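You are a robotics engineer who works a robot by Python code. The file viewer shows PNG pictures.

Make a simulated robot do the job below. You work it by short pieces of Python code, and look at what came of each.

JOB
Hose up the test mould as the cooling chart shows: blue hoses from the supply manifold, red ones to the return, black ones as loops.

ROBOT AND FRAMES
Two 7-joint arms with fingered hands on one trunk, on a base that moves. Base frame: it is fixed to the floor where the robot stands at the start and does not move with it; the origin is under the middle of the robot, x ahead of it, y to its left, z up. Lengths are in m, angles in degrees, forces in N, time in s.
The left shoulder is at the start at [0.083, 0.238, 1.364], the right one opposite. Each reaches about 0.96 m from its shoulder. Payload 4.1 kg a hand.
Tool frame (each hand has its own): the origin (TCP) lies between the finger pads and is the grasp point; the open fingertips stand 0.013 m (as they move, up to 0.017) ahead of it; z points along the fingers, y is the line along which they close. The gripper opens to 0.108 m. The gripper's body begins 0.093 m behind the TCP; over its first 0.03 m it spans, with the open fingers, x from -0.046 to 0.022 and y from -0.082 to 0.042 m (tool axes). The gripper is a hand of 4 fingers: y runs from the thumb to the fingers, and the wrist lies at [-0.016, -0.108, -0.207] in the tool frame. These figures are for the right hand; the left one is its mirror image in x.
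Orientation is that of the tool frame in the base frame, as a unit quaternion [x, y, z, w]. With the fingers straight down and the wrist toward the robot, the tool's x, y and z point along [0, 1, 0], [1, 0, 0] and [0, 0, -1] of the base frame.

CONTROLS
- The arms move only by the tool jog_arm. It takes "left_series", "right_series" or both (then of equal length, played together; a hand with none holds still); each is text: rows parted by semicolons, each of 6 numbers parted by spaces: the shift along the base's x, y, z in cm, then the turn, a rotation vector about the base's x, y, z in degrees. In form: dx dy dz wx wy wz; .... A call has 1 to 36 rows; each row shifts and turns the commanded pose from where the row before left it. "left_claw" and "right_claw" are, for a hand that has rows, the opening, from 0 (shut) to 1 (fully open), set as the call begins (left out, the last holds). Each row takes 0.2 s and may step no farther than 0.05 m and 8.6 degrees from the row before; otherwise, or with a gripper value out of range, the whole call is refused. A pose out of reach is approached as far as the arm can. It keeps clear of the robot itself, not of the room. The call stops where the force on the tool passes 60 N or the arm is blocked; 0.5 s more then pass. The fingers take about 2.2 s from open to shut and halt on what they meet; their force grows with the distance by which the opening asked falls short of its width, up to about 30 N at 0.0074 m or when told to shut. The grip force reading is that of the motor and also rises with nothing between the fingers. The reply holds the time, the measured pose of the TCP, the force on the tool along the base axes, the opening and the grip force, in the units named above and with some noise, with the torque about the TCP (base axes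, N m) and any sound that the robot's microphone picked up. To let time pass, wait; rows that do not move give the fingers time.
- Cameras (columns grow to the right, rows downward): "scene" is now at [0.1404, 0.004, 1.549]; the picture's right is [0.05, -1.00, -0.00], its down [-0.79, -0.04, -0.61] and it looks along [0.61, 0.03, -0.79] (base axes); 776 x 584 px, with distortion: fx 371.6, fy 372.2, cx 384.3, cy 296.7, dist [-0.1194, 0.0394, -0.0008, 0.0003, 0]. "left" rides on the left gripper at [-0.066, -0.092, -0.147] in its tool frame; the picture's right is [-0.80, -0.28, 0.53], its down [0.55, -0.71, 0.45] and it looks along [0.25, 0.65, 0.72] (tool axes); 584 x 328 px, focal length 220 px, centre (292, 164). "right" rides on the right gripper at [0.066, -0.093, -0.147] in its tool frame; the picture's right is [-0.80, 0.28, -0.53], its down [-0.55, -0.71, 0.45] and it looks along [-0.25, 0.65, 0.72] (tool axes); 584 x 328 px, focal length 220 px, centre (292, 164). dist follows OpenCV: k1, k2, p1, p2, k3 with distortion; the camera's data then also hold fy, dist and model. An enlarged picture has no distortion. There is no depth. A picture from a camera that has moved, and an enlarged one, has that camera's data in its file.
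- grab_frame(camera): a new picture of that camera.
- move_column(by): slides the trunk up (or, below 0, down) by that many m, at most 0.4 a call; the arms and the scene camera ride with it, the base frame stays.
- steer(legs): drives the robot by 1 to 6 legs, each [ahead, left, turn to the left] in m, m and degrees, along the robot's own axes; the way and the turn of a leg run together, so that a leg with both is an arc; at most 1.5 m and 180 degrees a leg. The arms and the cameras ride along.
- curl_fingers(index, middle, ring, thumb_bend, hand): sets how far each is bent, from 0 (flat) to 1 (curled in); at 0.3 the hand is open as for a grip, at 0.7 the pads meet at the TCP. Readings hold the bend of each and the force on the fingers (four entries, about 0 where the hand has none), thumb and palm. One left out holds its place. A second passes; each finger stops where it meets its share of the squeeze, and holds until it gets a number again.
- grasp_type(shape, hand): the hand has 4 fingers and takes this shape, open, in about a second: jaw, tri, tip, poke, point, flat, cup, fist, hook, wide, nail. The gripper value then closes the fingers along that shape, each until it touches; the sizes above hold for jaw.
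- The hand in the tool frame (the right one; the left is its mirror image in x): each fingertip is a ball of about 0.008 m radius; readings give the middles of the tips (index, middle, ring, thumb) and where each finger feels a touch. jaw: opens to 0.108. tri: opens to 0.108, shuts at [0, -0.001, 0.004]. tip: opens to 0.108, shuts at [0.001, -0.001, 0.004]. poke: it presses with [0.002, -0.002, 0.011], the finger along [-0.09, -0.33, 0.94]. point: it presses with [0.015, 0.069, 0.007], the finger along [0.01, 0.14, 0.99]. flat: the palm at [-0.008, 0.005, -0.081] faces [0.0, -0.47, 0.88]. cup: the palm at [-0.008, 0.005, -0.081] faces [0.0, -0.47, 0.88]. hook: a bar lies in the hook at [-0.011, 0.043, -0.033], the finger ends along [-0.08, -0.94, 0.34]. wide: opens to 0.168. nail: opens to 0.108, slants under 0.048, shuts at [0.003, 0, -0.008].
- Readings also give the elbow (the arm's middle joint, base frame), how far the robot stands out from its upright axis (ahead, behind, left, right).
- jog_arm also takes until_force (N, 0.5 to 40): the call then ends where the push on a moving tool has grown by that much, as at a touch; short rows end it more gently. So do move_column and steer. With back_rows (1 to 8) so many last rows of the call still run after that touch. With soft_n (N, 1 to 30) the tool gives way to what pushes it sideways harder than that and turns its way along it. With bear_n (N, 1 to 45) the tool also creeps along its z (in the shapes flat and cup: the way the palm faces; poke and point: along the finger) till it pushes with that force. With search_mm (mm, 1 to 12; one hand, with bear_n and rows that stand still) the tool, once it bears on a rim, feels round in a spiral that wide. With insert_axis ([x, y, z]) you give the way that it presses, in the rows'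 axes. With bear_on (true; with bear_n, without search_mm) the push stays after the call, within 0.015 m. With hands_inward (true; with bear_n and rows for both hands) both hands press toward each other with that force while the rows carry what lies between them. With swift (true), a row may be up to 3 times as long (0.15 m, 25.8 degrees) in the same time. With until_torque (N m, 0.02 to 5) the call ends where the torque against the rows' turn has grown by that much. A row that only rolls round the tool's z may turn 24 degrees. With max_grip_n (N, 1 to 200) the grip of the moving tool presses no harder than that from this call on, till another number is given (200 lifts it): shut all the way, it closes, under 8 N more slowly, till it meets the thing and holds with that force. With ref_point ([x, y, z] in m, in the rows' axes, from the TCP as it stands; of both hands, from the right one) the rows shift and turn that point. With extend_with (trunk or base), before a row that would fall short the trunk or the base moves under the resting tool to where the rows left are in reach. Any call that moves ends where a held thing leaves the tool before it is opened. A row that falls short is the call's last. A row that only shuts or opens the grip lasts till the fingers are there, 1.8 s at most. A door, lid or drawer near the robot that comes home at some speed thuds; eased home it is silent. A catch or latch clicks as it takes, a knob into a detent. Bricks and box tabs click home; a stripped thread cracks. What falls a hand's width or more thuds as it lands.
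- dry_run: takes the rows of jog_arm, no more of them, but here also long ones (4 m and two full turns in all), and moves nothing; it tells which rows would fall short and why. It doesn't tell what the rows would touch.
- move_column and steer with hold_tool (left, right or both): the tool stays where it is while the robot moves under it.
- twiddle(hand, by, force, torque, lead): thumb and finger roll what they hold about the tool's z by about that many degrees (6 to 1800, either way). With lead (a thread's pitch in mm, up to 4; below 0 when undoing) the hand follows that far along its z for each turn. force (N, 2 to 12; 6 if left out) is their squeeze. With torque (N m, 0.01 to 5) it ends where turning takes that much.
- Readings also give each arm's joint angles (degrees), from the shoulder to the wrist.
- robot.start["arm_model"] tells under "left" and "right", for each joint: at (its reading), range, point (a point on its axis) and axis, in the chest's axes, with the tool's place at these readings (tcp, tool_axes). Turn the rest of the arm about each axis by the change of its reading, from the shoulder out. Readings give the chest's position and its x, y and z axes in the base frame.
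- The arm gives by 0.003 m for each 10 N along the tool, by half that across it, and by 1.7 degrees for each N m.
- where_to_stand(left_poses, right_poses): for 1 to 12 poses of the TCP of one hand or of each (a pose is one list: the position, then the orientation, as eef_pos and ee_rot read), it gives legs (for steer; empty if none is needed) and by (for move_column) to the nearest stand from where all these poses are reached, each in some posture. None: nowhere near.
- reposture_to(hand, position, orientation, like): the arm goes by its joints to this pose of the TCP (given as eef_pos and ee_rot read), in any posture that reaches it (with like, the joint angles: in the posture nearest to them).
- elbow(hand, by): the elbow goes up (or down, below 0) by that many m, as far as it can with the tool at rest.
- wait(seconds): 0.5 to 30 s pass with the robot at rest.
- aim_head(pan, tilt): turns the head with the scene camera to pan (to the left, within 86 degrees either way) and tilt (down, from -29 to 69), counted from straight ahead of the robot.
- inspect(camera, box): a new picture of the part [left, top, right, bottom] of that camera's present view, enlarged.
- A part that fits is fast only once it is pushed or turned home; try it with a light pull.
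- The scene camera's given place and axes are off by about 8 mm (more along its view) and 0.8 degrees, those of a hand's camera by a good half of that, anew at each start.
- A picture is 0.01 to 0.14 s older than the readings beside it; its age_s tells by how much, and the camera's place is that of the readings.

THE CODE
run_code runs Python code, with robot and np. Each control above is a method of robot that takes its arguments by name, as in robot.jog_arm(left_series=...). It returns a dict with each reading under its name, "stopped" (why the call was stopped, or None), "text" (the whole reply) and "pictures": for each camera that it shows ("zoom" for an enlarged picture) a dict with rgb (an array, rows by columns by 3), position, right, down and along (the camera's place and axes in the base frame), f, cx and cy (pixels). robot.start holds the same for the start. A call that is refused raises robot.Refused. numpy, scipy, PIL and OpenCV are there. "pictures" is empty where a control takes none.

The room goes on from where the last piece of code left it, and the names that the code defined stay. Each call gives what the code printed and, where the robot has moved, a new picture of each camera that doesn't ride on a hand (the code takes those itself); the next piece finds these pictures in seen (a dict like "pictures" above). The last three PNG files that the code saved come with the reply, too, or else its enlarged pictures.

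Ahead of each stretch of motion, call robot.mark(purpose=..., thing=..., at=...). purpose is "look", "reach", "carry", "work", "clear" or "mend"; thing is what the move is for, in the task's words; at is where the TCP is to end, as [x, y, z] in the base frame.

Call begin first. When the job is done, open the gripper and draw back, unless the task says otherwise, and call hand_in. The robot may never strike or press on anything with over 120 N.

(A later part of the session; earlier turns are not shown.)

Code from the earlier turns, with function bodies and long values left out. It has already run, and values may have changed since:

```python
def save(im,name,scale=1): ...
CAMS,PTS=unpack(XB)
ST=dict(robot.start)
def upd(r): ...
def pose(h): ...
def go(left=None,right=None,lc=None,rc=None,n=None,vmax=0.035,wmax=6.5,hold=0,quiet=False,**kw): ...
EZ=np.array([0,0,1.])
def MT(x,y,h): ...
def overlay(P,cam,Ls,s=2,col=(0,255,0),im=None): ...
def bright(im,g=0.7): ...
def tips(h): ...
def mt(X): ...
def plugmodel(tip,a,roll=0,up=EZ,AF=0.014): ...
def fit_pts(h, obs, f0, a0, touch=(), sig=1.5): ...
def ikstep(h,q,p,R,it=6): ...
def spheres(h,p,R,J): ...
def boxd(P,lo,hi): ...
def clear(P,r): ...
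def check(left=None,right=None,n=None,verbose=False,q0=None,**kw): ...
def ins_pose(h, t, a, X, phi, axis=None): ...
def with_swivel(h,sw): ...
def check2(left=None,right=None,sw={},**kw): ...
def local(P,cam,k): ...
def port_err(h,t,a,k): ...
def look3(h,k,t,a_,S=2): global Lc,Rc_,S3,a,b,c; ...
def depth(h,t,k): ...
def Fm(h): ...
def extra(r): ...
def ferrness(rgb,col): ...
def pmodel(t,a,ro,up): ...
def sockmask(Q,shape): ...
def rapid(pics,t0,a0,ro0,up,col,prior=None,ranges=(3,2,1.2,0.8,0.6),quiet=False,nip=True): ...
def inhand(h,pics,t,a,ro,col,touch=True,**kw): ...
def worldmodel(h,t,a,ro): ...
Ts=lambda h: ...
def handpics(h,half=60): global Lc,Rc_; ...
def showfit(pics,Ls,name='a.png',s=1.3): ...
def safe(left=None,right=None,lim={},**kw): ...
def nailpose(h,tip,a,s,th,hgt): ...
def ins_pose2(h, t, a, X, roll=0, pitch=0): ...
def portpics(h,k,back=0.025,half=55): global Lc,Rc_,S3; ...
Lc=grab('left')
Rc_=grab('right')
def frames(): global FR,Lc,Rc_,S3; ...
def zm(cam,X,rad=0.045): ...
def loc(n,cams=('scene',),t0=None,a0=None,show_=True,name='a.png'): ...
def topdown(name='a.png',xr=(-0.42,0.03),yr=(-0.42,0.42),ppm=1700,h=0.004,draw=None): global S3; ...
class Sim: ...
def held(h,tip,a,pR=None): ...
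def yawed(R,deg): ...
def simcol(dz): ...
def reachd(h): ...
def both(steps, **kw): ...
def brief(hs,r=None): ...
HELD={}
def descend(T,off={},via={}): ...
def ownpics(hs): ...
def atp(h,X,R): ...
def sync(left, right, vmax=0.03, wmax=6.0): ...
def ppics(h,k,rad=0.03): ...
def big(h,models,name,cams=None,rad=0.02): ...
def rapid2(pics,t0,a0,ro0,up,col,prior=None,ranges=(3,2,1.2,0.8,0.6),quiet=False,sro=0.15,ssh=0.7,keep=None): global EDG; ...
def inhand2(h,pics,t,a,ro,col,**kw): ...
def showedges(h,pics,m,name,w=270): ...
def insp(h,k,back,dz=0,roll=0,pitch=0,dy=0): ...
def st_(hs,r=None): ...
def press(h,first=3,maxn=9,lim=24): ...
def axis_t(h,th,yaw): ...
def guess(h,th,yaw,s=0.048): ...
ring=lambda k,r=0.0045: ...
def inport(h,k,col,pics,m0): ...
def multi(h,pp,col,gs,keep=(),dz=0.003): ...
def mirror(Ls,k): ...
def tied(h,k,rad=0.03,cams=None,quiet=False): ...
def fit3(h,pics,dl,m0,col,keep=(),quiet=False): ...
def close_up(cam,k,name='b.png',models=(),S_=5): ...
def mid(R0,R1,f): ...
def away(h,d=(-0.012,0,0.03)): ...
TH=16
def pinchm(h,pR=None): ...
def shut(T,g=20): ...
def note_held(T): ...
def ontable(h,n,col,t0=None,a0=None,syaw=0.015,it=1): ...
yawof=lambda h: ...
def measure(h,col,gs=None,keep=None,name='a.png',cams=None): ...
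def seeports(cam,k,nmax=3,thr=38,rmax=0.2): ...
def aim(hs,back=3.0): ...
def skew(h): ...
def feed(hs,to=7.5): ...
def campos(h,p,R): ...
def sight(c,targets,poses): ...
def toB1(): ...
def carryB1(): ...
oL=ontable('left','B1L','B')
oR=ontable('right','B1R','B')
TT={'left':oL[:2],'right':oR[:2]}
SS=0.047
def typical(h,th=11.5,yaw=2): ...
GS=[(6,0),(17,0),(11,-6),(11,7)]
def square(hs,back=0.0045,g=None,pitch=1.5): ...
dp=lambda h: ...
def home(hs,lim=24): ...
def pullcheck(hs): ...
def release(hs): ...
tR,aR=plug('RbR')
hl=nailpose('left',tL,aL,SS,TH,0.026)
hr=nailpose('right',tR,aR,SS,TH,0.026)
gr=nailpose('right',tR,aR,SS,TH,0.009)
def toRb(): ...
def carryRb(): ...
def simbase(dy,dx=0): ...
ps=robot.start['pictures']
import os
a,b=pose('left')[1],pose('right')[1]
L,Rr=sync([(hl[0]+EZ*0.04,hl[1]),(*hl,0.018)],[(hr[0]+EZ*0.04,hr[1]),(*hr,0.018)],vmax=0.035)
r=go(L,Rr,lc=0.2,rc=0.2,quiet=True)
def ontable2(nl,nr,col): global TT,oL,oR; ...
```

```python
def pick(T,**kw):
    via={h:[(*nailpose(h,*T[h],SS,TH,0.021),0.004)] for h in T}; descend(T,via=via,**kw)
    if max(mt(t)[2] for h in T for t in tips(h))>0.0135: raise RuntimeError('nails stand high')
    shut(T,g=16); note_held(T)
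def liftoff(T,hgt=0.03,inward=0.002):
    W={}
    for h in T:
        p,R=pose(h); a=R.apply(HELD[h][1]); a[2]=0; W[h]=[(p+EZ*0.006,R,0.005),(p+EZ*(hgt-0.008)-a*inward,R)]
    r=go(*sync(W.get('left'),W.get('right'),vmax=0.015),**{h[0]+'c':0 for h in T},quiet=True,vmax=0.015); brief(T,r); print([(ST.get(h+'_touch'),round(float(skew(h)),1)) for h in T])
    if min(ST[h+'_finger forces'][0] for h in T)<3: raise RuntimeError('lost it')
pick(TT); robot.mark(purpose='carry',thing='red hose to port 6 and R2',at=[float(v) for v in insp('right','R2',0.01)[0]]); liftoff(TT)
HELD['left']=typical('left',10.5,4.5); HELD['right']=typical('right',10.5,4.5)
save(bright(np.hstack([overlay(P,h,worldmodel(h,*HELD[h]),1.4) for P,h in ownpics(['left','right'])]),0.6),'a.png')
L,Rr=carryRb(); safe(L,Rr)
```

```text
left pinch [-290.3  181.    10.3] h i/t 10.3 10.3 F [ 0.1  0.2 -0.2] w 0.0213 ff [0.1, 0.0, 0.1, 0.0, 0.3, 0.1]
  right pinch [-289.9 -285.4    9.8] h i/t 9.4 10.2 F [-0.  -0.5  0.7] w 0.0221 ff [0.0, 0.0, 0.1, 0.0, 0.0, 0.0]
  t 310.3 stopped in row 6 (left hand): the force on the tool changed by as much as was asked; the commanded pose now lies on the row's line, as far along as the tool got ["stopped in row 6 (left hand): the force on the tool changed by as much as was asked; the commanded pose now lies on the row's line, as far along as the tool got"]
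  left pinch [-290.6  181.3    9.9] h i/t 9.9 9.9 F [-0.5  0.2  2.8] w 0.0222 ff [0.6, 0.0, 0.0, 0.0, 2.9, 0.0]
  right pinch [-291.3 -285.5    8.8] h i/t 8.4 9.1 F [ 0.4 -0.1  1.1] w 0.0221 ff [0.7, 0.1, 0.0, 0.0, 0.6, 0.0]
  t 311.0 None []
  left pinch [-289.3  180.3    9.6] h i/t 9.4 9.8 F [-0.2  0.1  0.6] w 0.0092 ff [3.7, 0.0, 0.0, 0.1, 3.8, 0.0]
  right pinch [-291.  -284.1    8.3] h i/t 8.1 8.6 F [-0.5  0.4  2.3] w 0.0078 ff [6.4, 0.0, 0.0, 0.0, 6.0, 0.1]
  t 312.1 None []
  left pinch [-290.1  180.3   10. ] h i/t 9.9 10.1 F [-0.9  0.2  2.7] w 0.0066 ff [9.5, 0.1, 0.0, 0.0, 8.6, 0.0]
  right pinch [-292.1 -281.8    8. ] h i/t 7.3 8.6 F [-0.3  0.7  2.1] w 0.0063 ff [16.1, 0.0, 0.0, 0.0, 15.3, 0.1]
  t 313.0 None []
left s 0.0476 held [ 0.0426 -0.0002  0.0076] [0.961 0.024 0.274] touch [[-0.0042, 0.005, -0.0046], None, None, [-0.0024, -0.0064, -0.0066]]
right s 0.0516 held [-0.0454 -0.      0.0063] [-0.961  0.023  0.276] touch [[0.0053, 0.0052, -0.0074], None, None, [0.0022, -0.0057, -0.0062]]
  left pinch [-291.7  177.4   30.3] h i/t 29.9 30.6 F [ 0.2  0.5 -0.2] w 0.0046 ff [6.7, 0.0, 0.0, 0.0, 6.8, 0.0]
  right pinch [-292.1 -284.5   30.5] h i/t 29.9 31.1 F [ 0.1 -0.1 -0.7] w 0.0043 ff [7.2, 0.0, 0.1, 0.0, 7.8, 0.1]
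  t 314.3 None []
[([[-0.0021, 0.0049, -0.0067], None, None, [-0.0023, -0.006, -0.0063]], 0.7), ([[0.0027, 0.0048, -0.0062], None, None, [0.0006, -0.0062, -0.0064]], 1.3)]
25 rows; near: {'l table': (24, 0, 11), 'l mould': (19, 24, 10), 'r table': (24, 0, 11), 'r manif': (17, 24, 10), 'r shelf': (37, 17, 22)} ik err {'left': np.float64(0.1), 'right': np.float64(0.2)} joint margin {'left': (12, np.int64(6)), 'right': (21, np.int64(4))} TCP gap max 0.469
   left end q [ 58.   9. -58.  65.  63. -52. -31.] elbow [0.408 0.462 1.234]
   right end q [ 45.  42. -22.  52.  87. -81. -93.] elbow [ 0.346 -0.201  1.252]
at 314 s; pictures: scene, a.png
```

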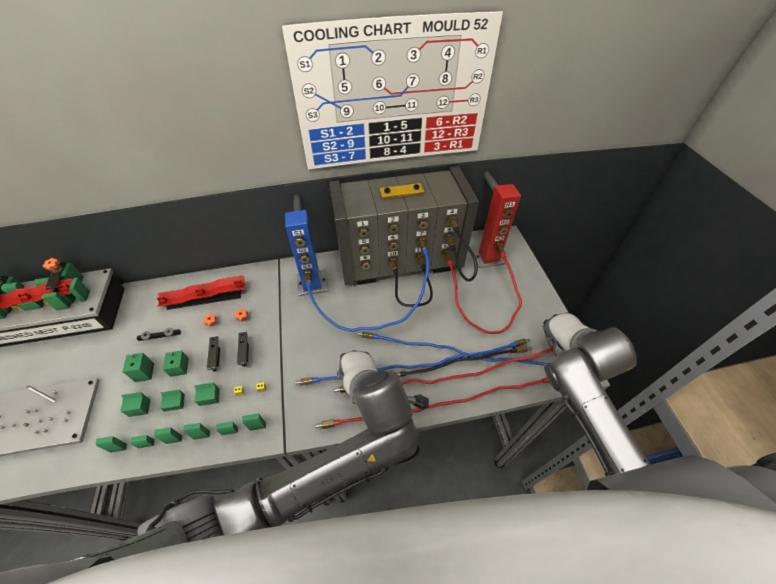

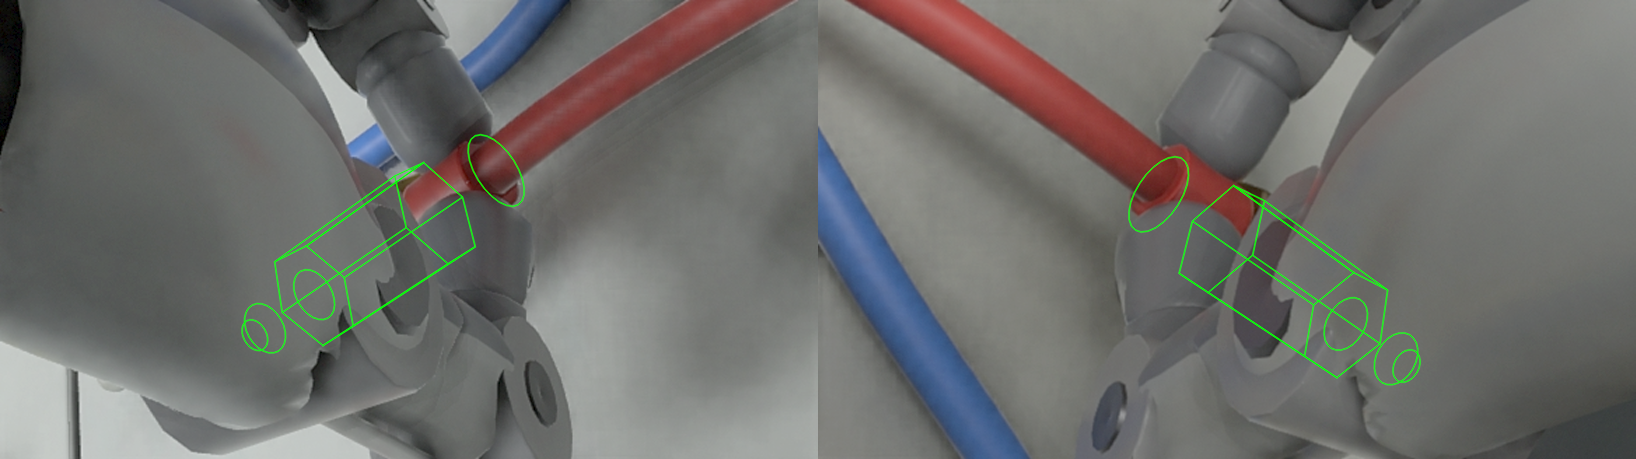

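```python
r=go(L,Rr,lc=0,rc=0,max_grip_n=11,quiet=True,vmax=0.03); brief(TT,r); print(r['right_elbow'],r['left_elbow'],skew('left'),skew('right'))
mL=measure('left','R',gs=GS,name='a.png'); mR=measure('right','R',gs=GS,name='b.png'); save(np.vstack([bright(Lc['rgb']),bright(Rc_['rgb'])]),'c.png',1.7)
```

```text
left pinch [-56.3  35.5 137.6] h i/t 137.2 138.0 F [ 0.2 -0.5 -0.7] w 0.003 ff [5.8, 0.0, 0.1, 0.1, 6.0, 0.0]
  right pinch [ -58.4 -251.1  138.7] h i/t 137.8 139.6 F [-0.4  0.8 -0.6] w 0.0029 ff [5.9, 0.0, 0.0, 0.1, 5.9, 0.1]
  t 320.5 None []
[0.3337, -0.2068, 1.2432] [0.4096, 0.4739, 1.2382] 0.7999999999999997 0.6000000000000003
  tie left [('9', [0.3, -0.5, 0.3], 72)]
  tie right [('6', [0.5, 0.2, 1.1], 40), ('2', [0.4, 0.0, 1.1], 42), ('3', [0.4, 0.0, 0.9], 80)]
  tie scene [('3', [0.2, -0.0, 0.2], 70), ('9', [0.1, 0.1, 0.1], 62)]
  edges [('left', 5, 15, 0), ('right', 63, 0, 18), ('scene', 28, 13, 0)] moved [ 0.   0.  -0.  -0.1  0.4  0.1] shifts [-0.3  0.3 -0.5 -0.3  0.1 -0.2] sd mm [0.4 0.3 0.4] deg [0.4 0.4]
  left tip [0.0443 0.0006 0.0075] theta 13.7 yaw 2.7 roll 88.7
tip rel port (mm) [-8.   2.8 -3.5] axis yaw,pitch [ 2. -3.]
  tie right []
  tie left [('R1', [0.2, 0.0, 0.3], 65)]
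  tie scene []
  edges [('right', 1, 13, 0), ('left', 64, 13, 40), ('scene', 45, 19, 0)] moved [ 0. -0. -0.  0. -0.  0.] shifts [ 0.1  0.3  0.3 -0.3 -0.4 -0.1] sd mm [0.4 0.4 0.4] deg [0.5 0.4]
  right tip [-0.0435  0.001   0.0049] theta 11.0 yaw 1.5 roll 96.4
tip rel port (mm) [-10.2  -3.7  -0.4] axis yaw,pitch [-3.6 -0.5]
at 321 s; pictures: scene, a.png, b.png, c.png
```

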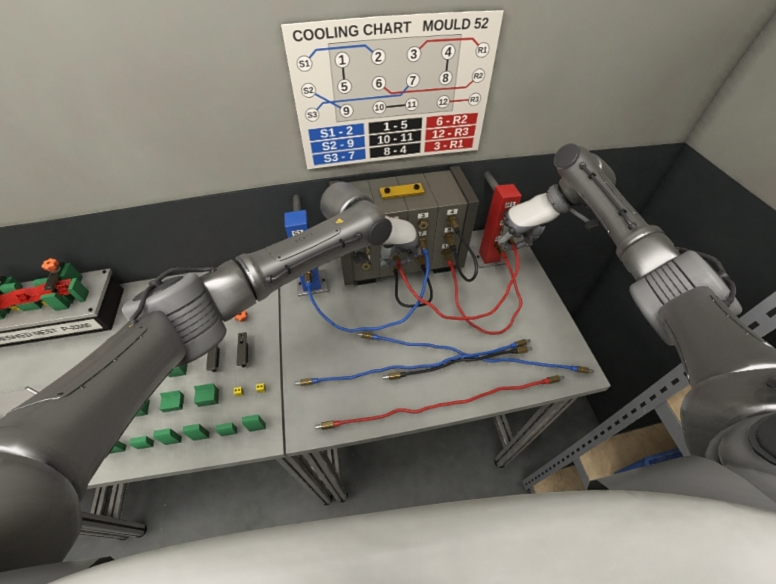

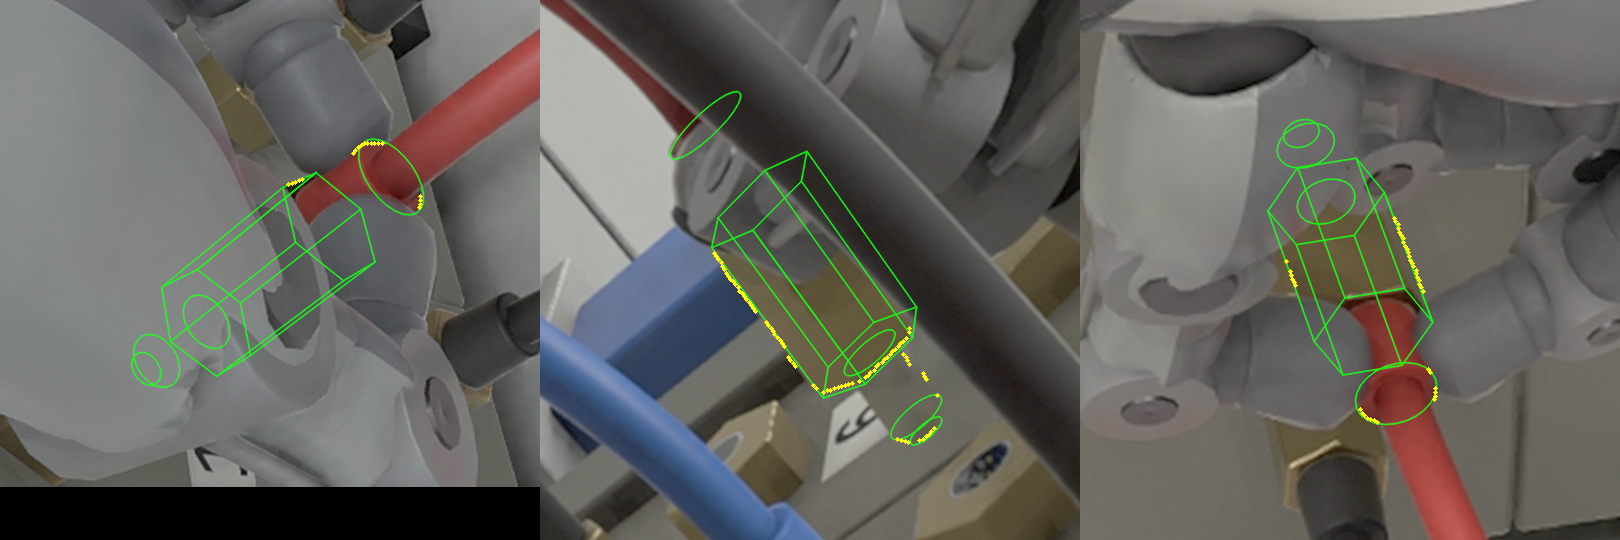

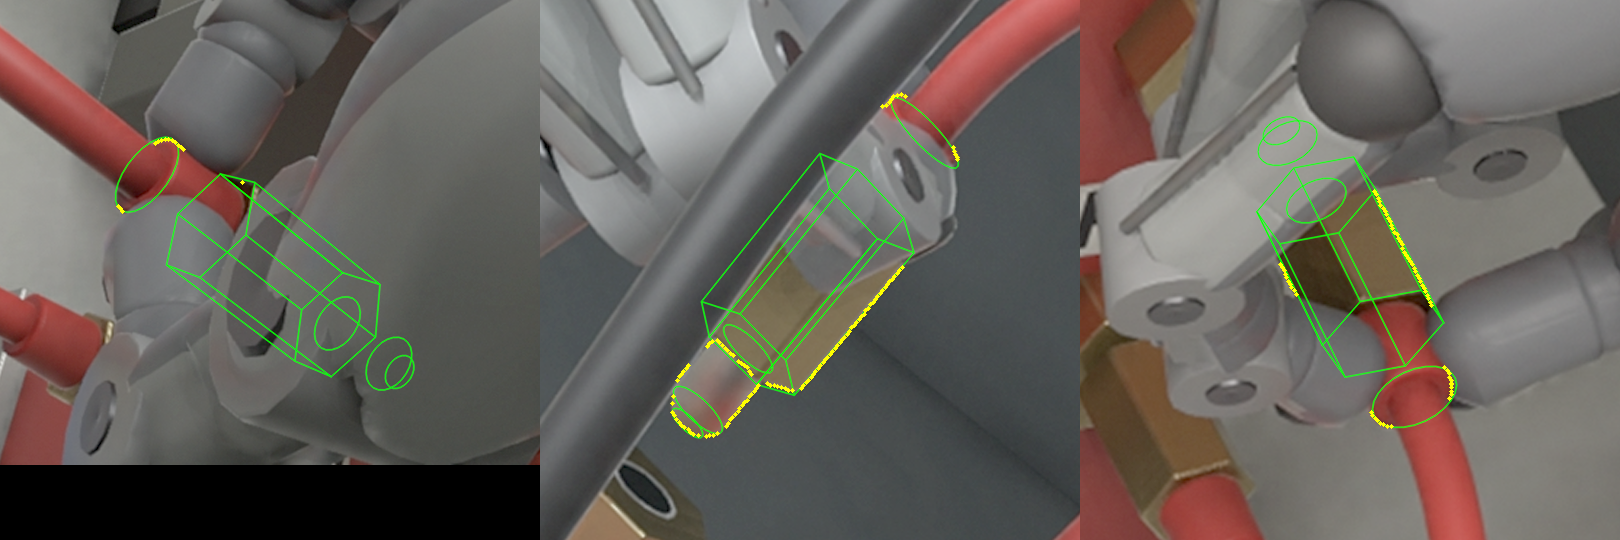

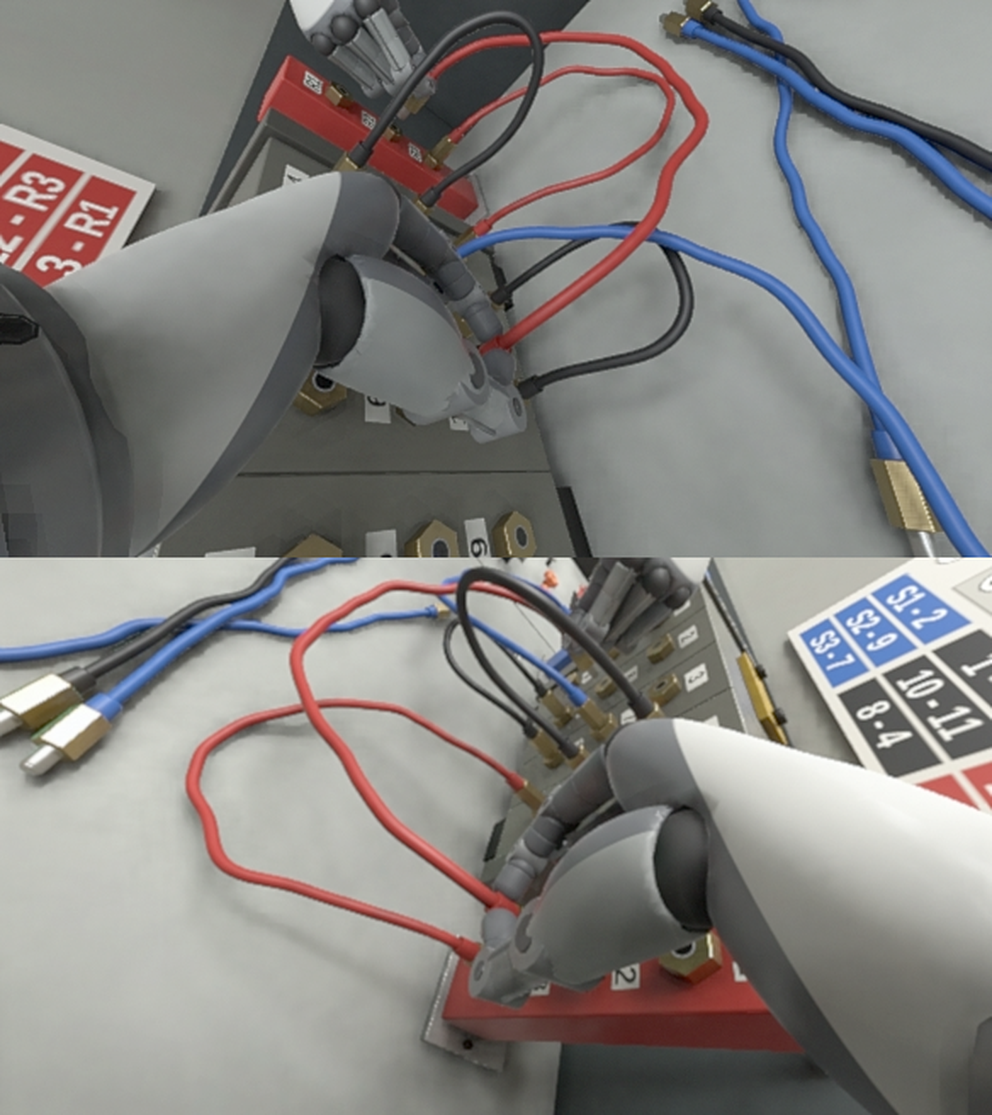

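```python
HELD['left']=mL; HELD['right']=mR
robot.mark(purpose='work',thing='red hose plugs into port 6 and R2',at=[float(v) for v in insp('right','R2',-0.014)[0]])
square(TT,back=0.005,pitch=1.0)
mL=measure('left','R',name='a.png'); mR=measure('right','R',name='b.png'); HELD['left']=mL; HELD['right']=mR
print(ST['left_finger forces'],ST['right_finger forces'])
```

```text
left tip [-4.8  1.7 -0.7] F [-0.4  0.2  0.1] T [0.03, -0.01, -0.04] w 0.003 ff [5.9, 0.0, 0.0, 0.0, 5.9, 0.0]
  right tip [-4.8  3.  -0.6] F [-0.7  0.8  0. ] T [0.03, 0.03, -0.01] w 0.0029 ff [5.8, 0.0, 0.0, 0.0, 6.0, 0.1]
  t 321.9  []
  skew [0.8, 0.6]
  tie left [('9', [0.2, -0.9, 0.2], 72)]
  tie right [('2', [-0.0, -0.2, -1.0], 40), ('3', [-0.2, -0.1, -1.1], 78)]
  tie scene [('3', [0.2, -0.1, 0.2], 70)]
  edges [('left', 5, 12, 0), ('right', 81, 0, 33), ('scene', 25, 13, 0)] moved [ 0.1 -0.8  0.4 -0.  -0.6 -0.6] shifts [-0.4  0.2 -0.8 -0.2 -0.1 -0.3] sd mm [0.4 0.3 0.4] deg [0.5 0.3]
  left tip [0.0446 0.0014 0.0064] theta 12.6 yaw 2.7 roll 85.1
tip rel port (mm) [-4.7  1.   0.4] axis yaw,pitch [0.  1.8]
  tie right []
  tie left [('R2', [0.3, 0.3, -0.6], 52), ('R1', [0.1, 0.2, -0.7], 55)]
  tie scene []
  edges [('right', 7, 0, 0), ('left', 107, 7, 51), ('scene', 32, 19, 0)] moved [-0.2 -0.8  0.9  0.2  0.3  0.8] shifts [-0.   0.1  0.4  0.1  0.1 -0.3] sd mm [0.4 0.4 0.4] deg [0.6 0.4]
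  right tip [-0.0435  0.0004  0.0036] theta 10.5 yaw 1.9 roll 101.1
tip rel port (mm) [-5.   2.5  0.7] axis yaw,pitch [0.8 1.5]
[5.9, 0.0, 0.0, 0.0, 5.9, 0.0] [5.8, 0.0, 0.0, 0.0, 6.0, 0.1]
at 322 s; pictures: scene, a.png, b.png
```

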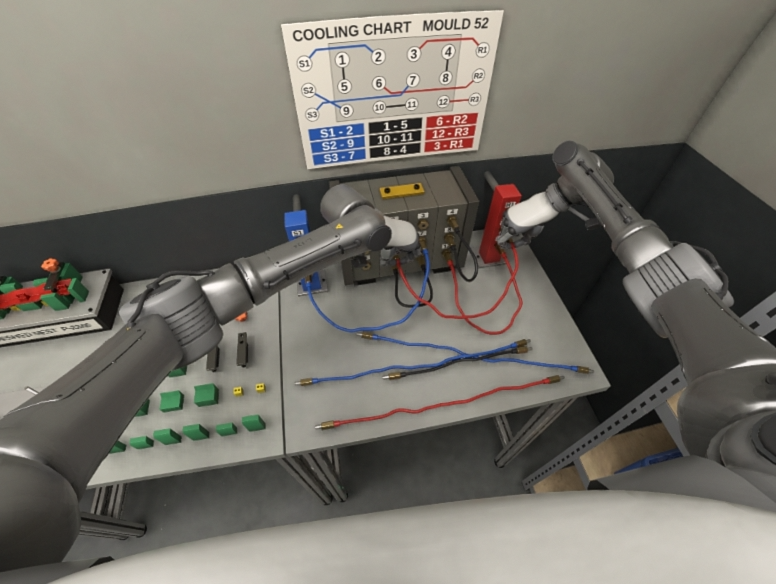

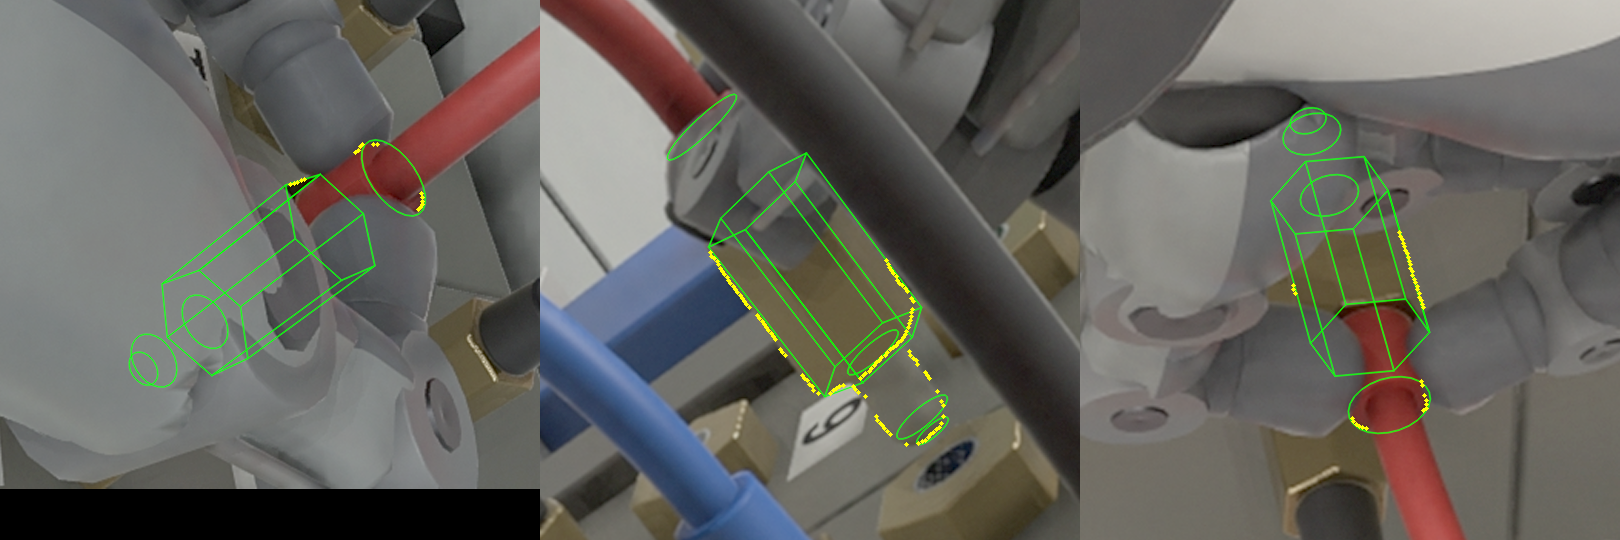

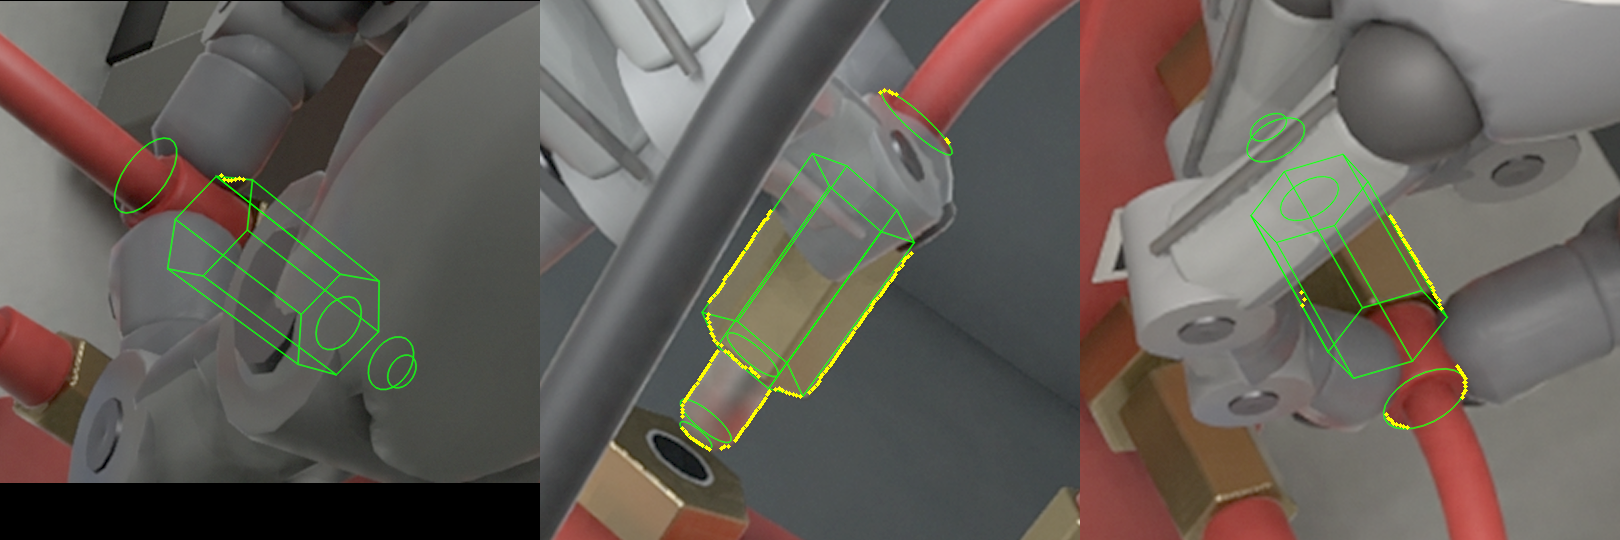

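```python
ok=feed(['left','right'],to=6.5); print(ok)
mL=measure('left','R',name='a.png',keep=()); mR=measure('right','R',name='b.png',keep=())
```

```text
left tip [ 1.3 -1.3 -0.3] F [ 0.3  1.  -0.4] T [0.05, 0.01, 0.02] w 0.003 ff [5.8, 0.0, 0.0, 0.1, 5.9, 0.0]
  right tip [-0.3 -0.9 -2.1] F [-0.7  0.3 -1.3] T [0.0, 0.0, -0.02] w 0.0035 ff [7.3, 0.0, 0.0, 0.0, 7.4, 0.2]
  t 323.4 stopped in row 5 (right hand): the force []
  skew [np.float64(0.8), np.float64(0.6)]
{'left': np.False_, 'right': np.False_}
  tie left [('9', [0.1, -0.1, 0.1], 73)]
  tie right [('3', [0.0, 0.0, 0.1], 79)]
  tie scene [('3', [0.2, -0.0, 0.2], 69), ('9', [0.1, 0.1, 0.1], 62)]
  edges [('left', 6, 13, 0), ('right', 89, 2, 0), ('scene', 24, 10, 0)] moved [-0.8  0.6 -0.  -0.1  0.1 -0.4] shifts [-0.5  0.1 -0.9 -0.1 -0.3 -0.3] sd mm [0.4 0.3 0.4] deg [0.5 0.5]
  left tip [0.0439 0.0006 0.0064] theta 12.8 yaw 2.5 roll 82.7
tip rel port (mm) [ 0.5 -0.6 -0.4] axis yaw,pitch [0.1 1.6]
  tie right []
  tie left [('R1', [0.8, 0.6, -1.3], 57)]
  tie scene []
  edges [('right', 1, 3, 0), ('left', 103, 5, 0), ('scene', 29, 19, 0)] moved [ 0.9  1.4  0.5 -0.3  0.6 -0.2] shifts [ 0.1 -0.   0.4  0.1  0.1 -0.2] sd mm [0.4 0.4 0.4] deg [0.7 0.6]
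  right tip [-0.0447  0.0014  0.0027] theta 9.5 yaw 1.4 roll 99.8
tip rel port (mm) [ 0.6  0.1 -0.9] axis yaw,pitch [0.3 2.3]
at 324 s; pictures: scene, a.png, b.png
```

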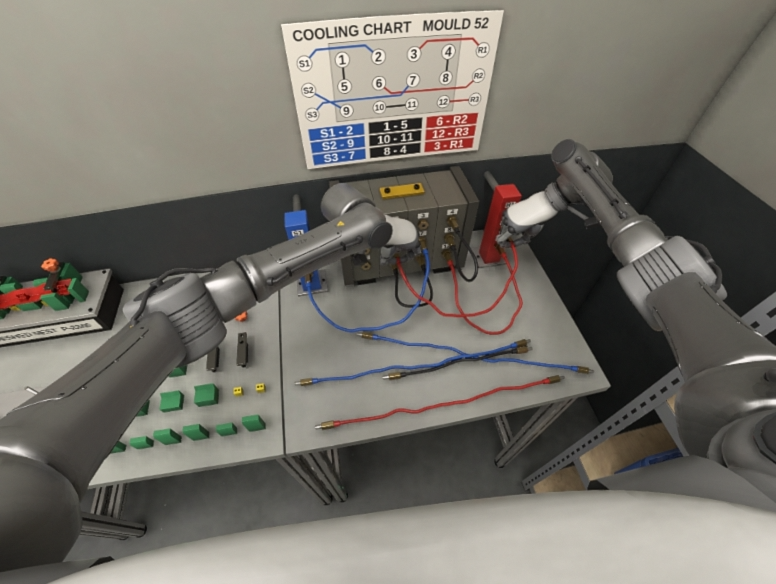

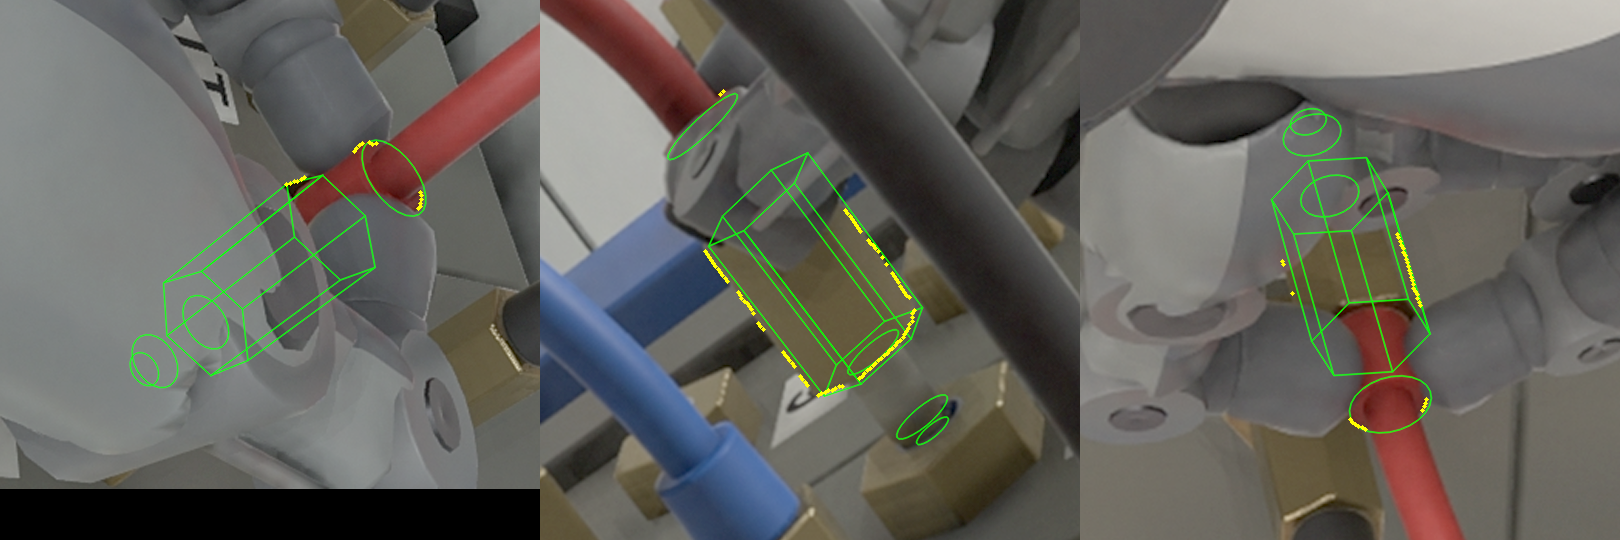

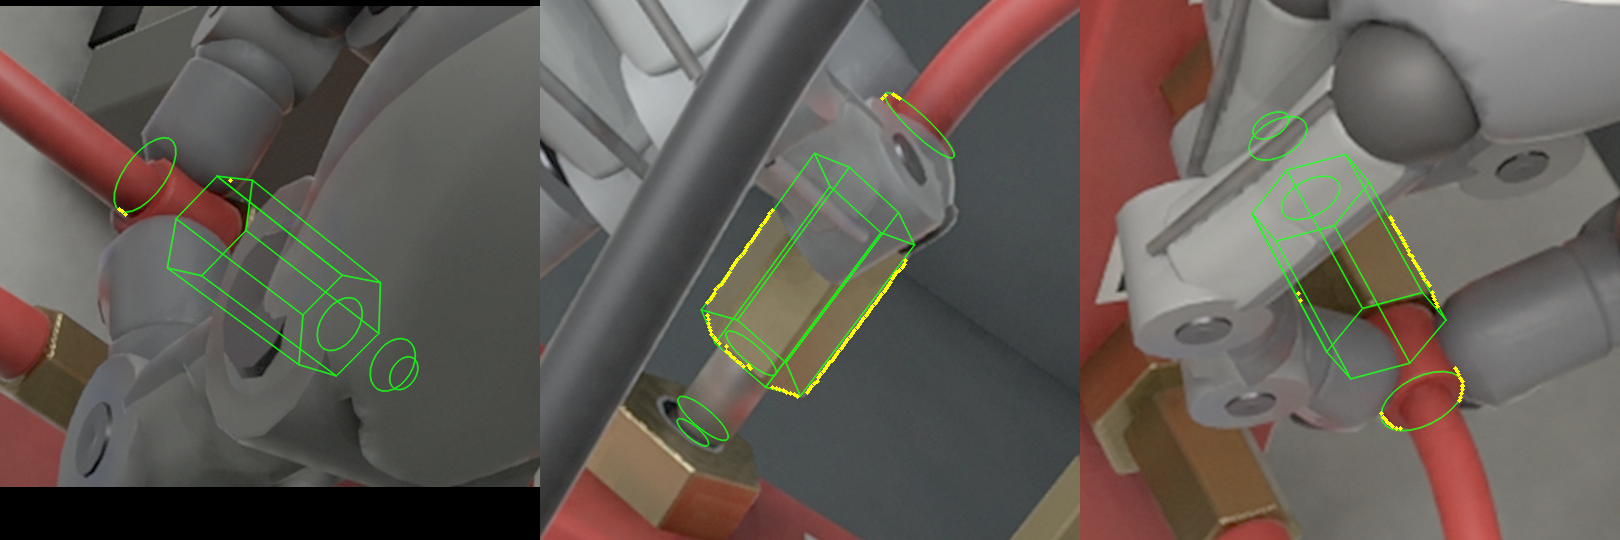

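```python
import inspect as _ins
HELD['left']=mL; HELD['right']=mR
print()
close_up('left','R2','a.png'); close_up('right','6','b.png')
```

```text
save (im, name, scale=1); zoom (cam, box); grab (cam); ray (P, u, v); proj (P, X); tri (rays); onplane (P, u, v, axis, val); add (cam, P, d, s, sig=1.0); corr (P, c); unpack (x); res (x); fit (show=True); C (P, cam='scene'); mouldframe (X); upd (r); pose (h); unit (v); grip_R (h, a, u, th=45); path (p0, R0, wps, n=None, vmax=0.035, wmax=6.5, ease=True); rows (p0, R0, Ps, Rs); txt (A); plan (left=None, right=None, n=None, **kw); show (r, hs=('left', 'right')); dry (left=None, right=None, **kw); go (left=None, right=None, lc=None, rc=None, n=None, vmax=0.035, wmax=6.5, hold=0, quiet=False, **kw); EX (); EY (); MF (x, y, z); plug (n); fk (h, q, full=False); ik (h, p, R, q0); az (P, u, v); isect (a, b); onvert (P, u, v, p0, n); findports (P, cam, names, win=None); fkc (h, q, c); swivel (h, J); iks (h, p, R, sw, c, q0=None); table (h, items, c, sws=(0, 20, 40, 60)); zoomat (cam, P, X, half); vis (P, cam, names=['1', '2', '3', '4', '5', '6', '7', '8', '9', '10', '11', '12', 'S1', 'S2', 'S3', 'R1', 'R2', 'R3'], thr=35); dot (im, Q, X, s=2, col=(0, 255, 0), r=3); MT (x, y, h); tcp (X); f (h, k, back=0.025, half=55); plugmodel (tip, a, roll=0, up=array([0., 0., 1.]), AF=0.014); overlay (P, cam, Ls, s=2, col=(0, 255, 0), im=None); bright (im, g=0.7); grip (h, a, u=array([-0., -0., -1.]), th=40); tips (h); mt (X); T (x, h); rel (h, steps, claw=None, quiet=False, **kw); projs (Q, X); brassness (rgb); plugpolys (Q, tip, a, roll, up=array([0., 0., 1.]), AF=0.014); plugscore (views, tip, a, roll, up=array([0., 0., 1.])); fit_table_plug (pics, tip0, a0, freez=False); Tn (h); blob (P, cam, X, rad=0.03); locate (X, cams=('scene', 'left')); fit_plug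 (pics, c0, a0, up, roll0=None, steps=(5, 1.5), prior=None, quiet=False); flats (a, roll, up); tri_pose (h, tip, a, roll, up, ypref, th=None); fit_pts (h, obs, f0, a0, touch=(), sig=1.5); ikstep (h, q, p, R, it=6); spheres (h, p, R, J); boxd (P, lo, hi); clear (P, r); check (left=None, right=None, n=None, verbose=False, q0=None, **kw); ins_pose (h, t, a, X, phi, axis=None); with_swivel (h, sw); check2 (left=None, right=None, sw={}, **kw); local (P, cam, k); port_err (h, t, a, k); look3 (h, k, t, a_, S=2); depth (h, t, k); Fm (h); extra (r); ferrness (rgb, col); pmodel (t, a, ro, up); sockmask (Q, shape); rapid (pics, t0, a0, ro0, up, col, prior=None, ranges=(3, 2, 1.2, 0.8, 0.6), quiet=False, nip=True); inhand (h, pics, t, a, ro, col, touch=True, **kw); worldmodel (h, t, a, ro); Ts (h); handpics (h, half=60); showfit (pics, Ls, name='a.png', s=1.3); safe (left=None, right=None, lim={}, **kw); nailpose (h, tip, a, s, th, hgt); ins_pose2 (h, t, a, X, roll=0, pitch=0); portpics (h, k, back=0.025, half=55); frames (); zm (cam, X, rad=0.045); loc (n, cams=('scene',), t0=None, a0=None, show_=True, name='a.png'); topdown (name='a.png', xr=(-0.42, 0.03), yr=(-0.42, 0.42), ppm=1700, h=0.004, draw=None); held (h, tip, a, pR=None); yawed (R, deg); simcol (dz); reachd (h); ontable (h, n, col, t0=None, a0=None, syaw=0.015, it=1); both (steps, **kw); brief (hs, r=None); descend (T, off={}, via={}); shut (T, g=20); note_held (T); ownpics (hs); atp (h, X, R); insp (h, k, back, dz=0, roll=0, pitch=0, dy=0); sync (left, right, vmax=0.03, wmax=6.0); ppics (h, k, rad=0.03); big (h, models, name, cams=None, rad=0.02); rapid2 (pics, t0, a0, ro0, up, col, prior=None, ranges=(3, 2, 1.2, 0.8, 0.6), quiet=False, sro=0.15, ssh=0.7, keep=None); inhand2 (h, pics, t, a, ro, col, **kw); showedges (h,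 pics, m, name, w=270); st_ (hs, r=None); press (h, first=3, maxn=9, lim=24); pullcheck (hs); axis_t (h, th, yaw); guess (h, th, yaw, s=0.048); ring (k, r=0.0045); inport (h, k, col, pics, m0); multi (h, pp, col, gs, keep=(), dz=0.003); mirror (Ls, k); seeports (cam, k, nmax=3, thr=38, rmax=0.2); tied (h, k, rad=0.03, cams=None, quiet=False); fit3 (h, pics, dl, m0, col, keep=(), quiet=False); close_up (cam, k, name='b.png', models=(), S_=5); release (hs); mid (R0, R1, f); away (h, d=(-0.012, 0, 0.03)); pinchm (h, pR=None); yawof (h); measure (h, col, gs=None, keep=None, name='a.png', cams=None); aim (hs, back=3.0); skew (h); feed (hs, to=7.5); home (hs, lim=24); campos (h, p, R); sight (c, targets, poses); toB1 (); carryB1 (); typical (h, th=11.5, yaw=2); square (hs, back=0.0045, g=None, pitch=1.5); dp (h); toRb (); carryRb (); simbase (dy, dx=0); ontable2 (nl, nr, col); pick (T, **kw); liftoff (T, hgt=0.03, inward=0.002); 
at 324 s; pictures: a.png, b.png
```

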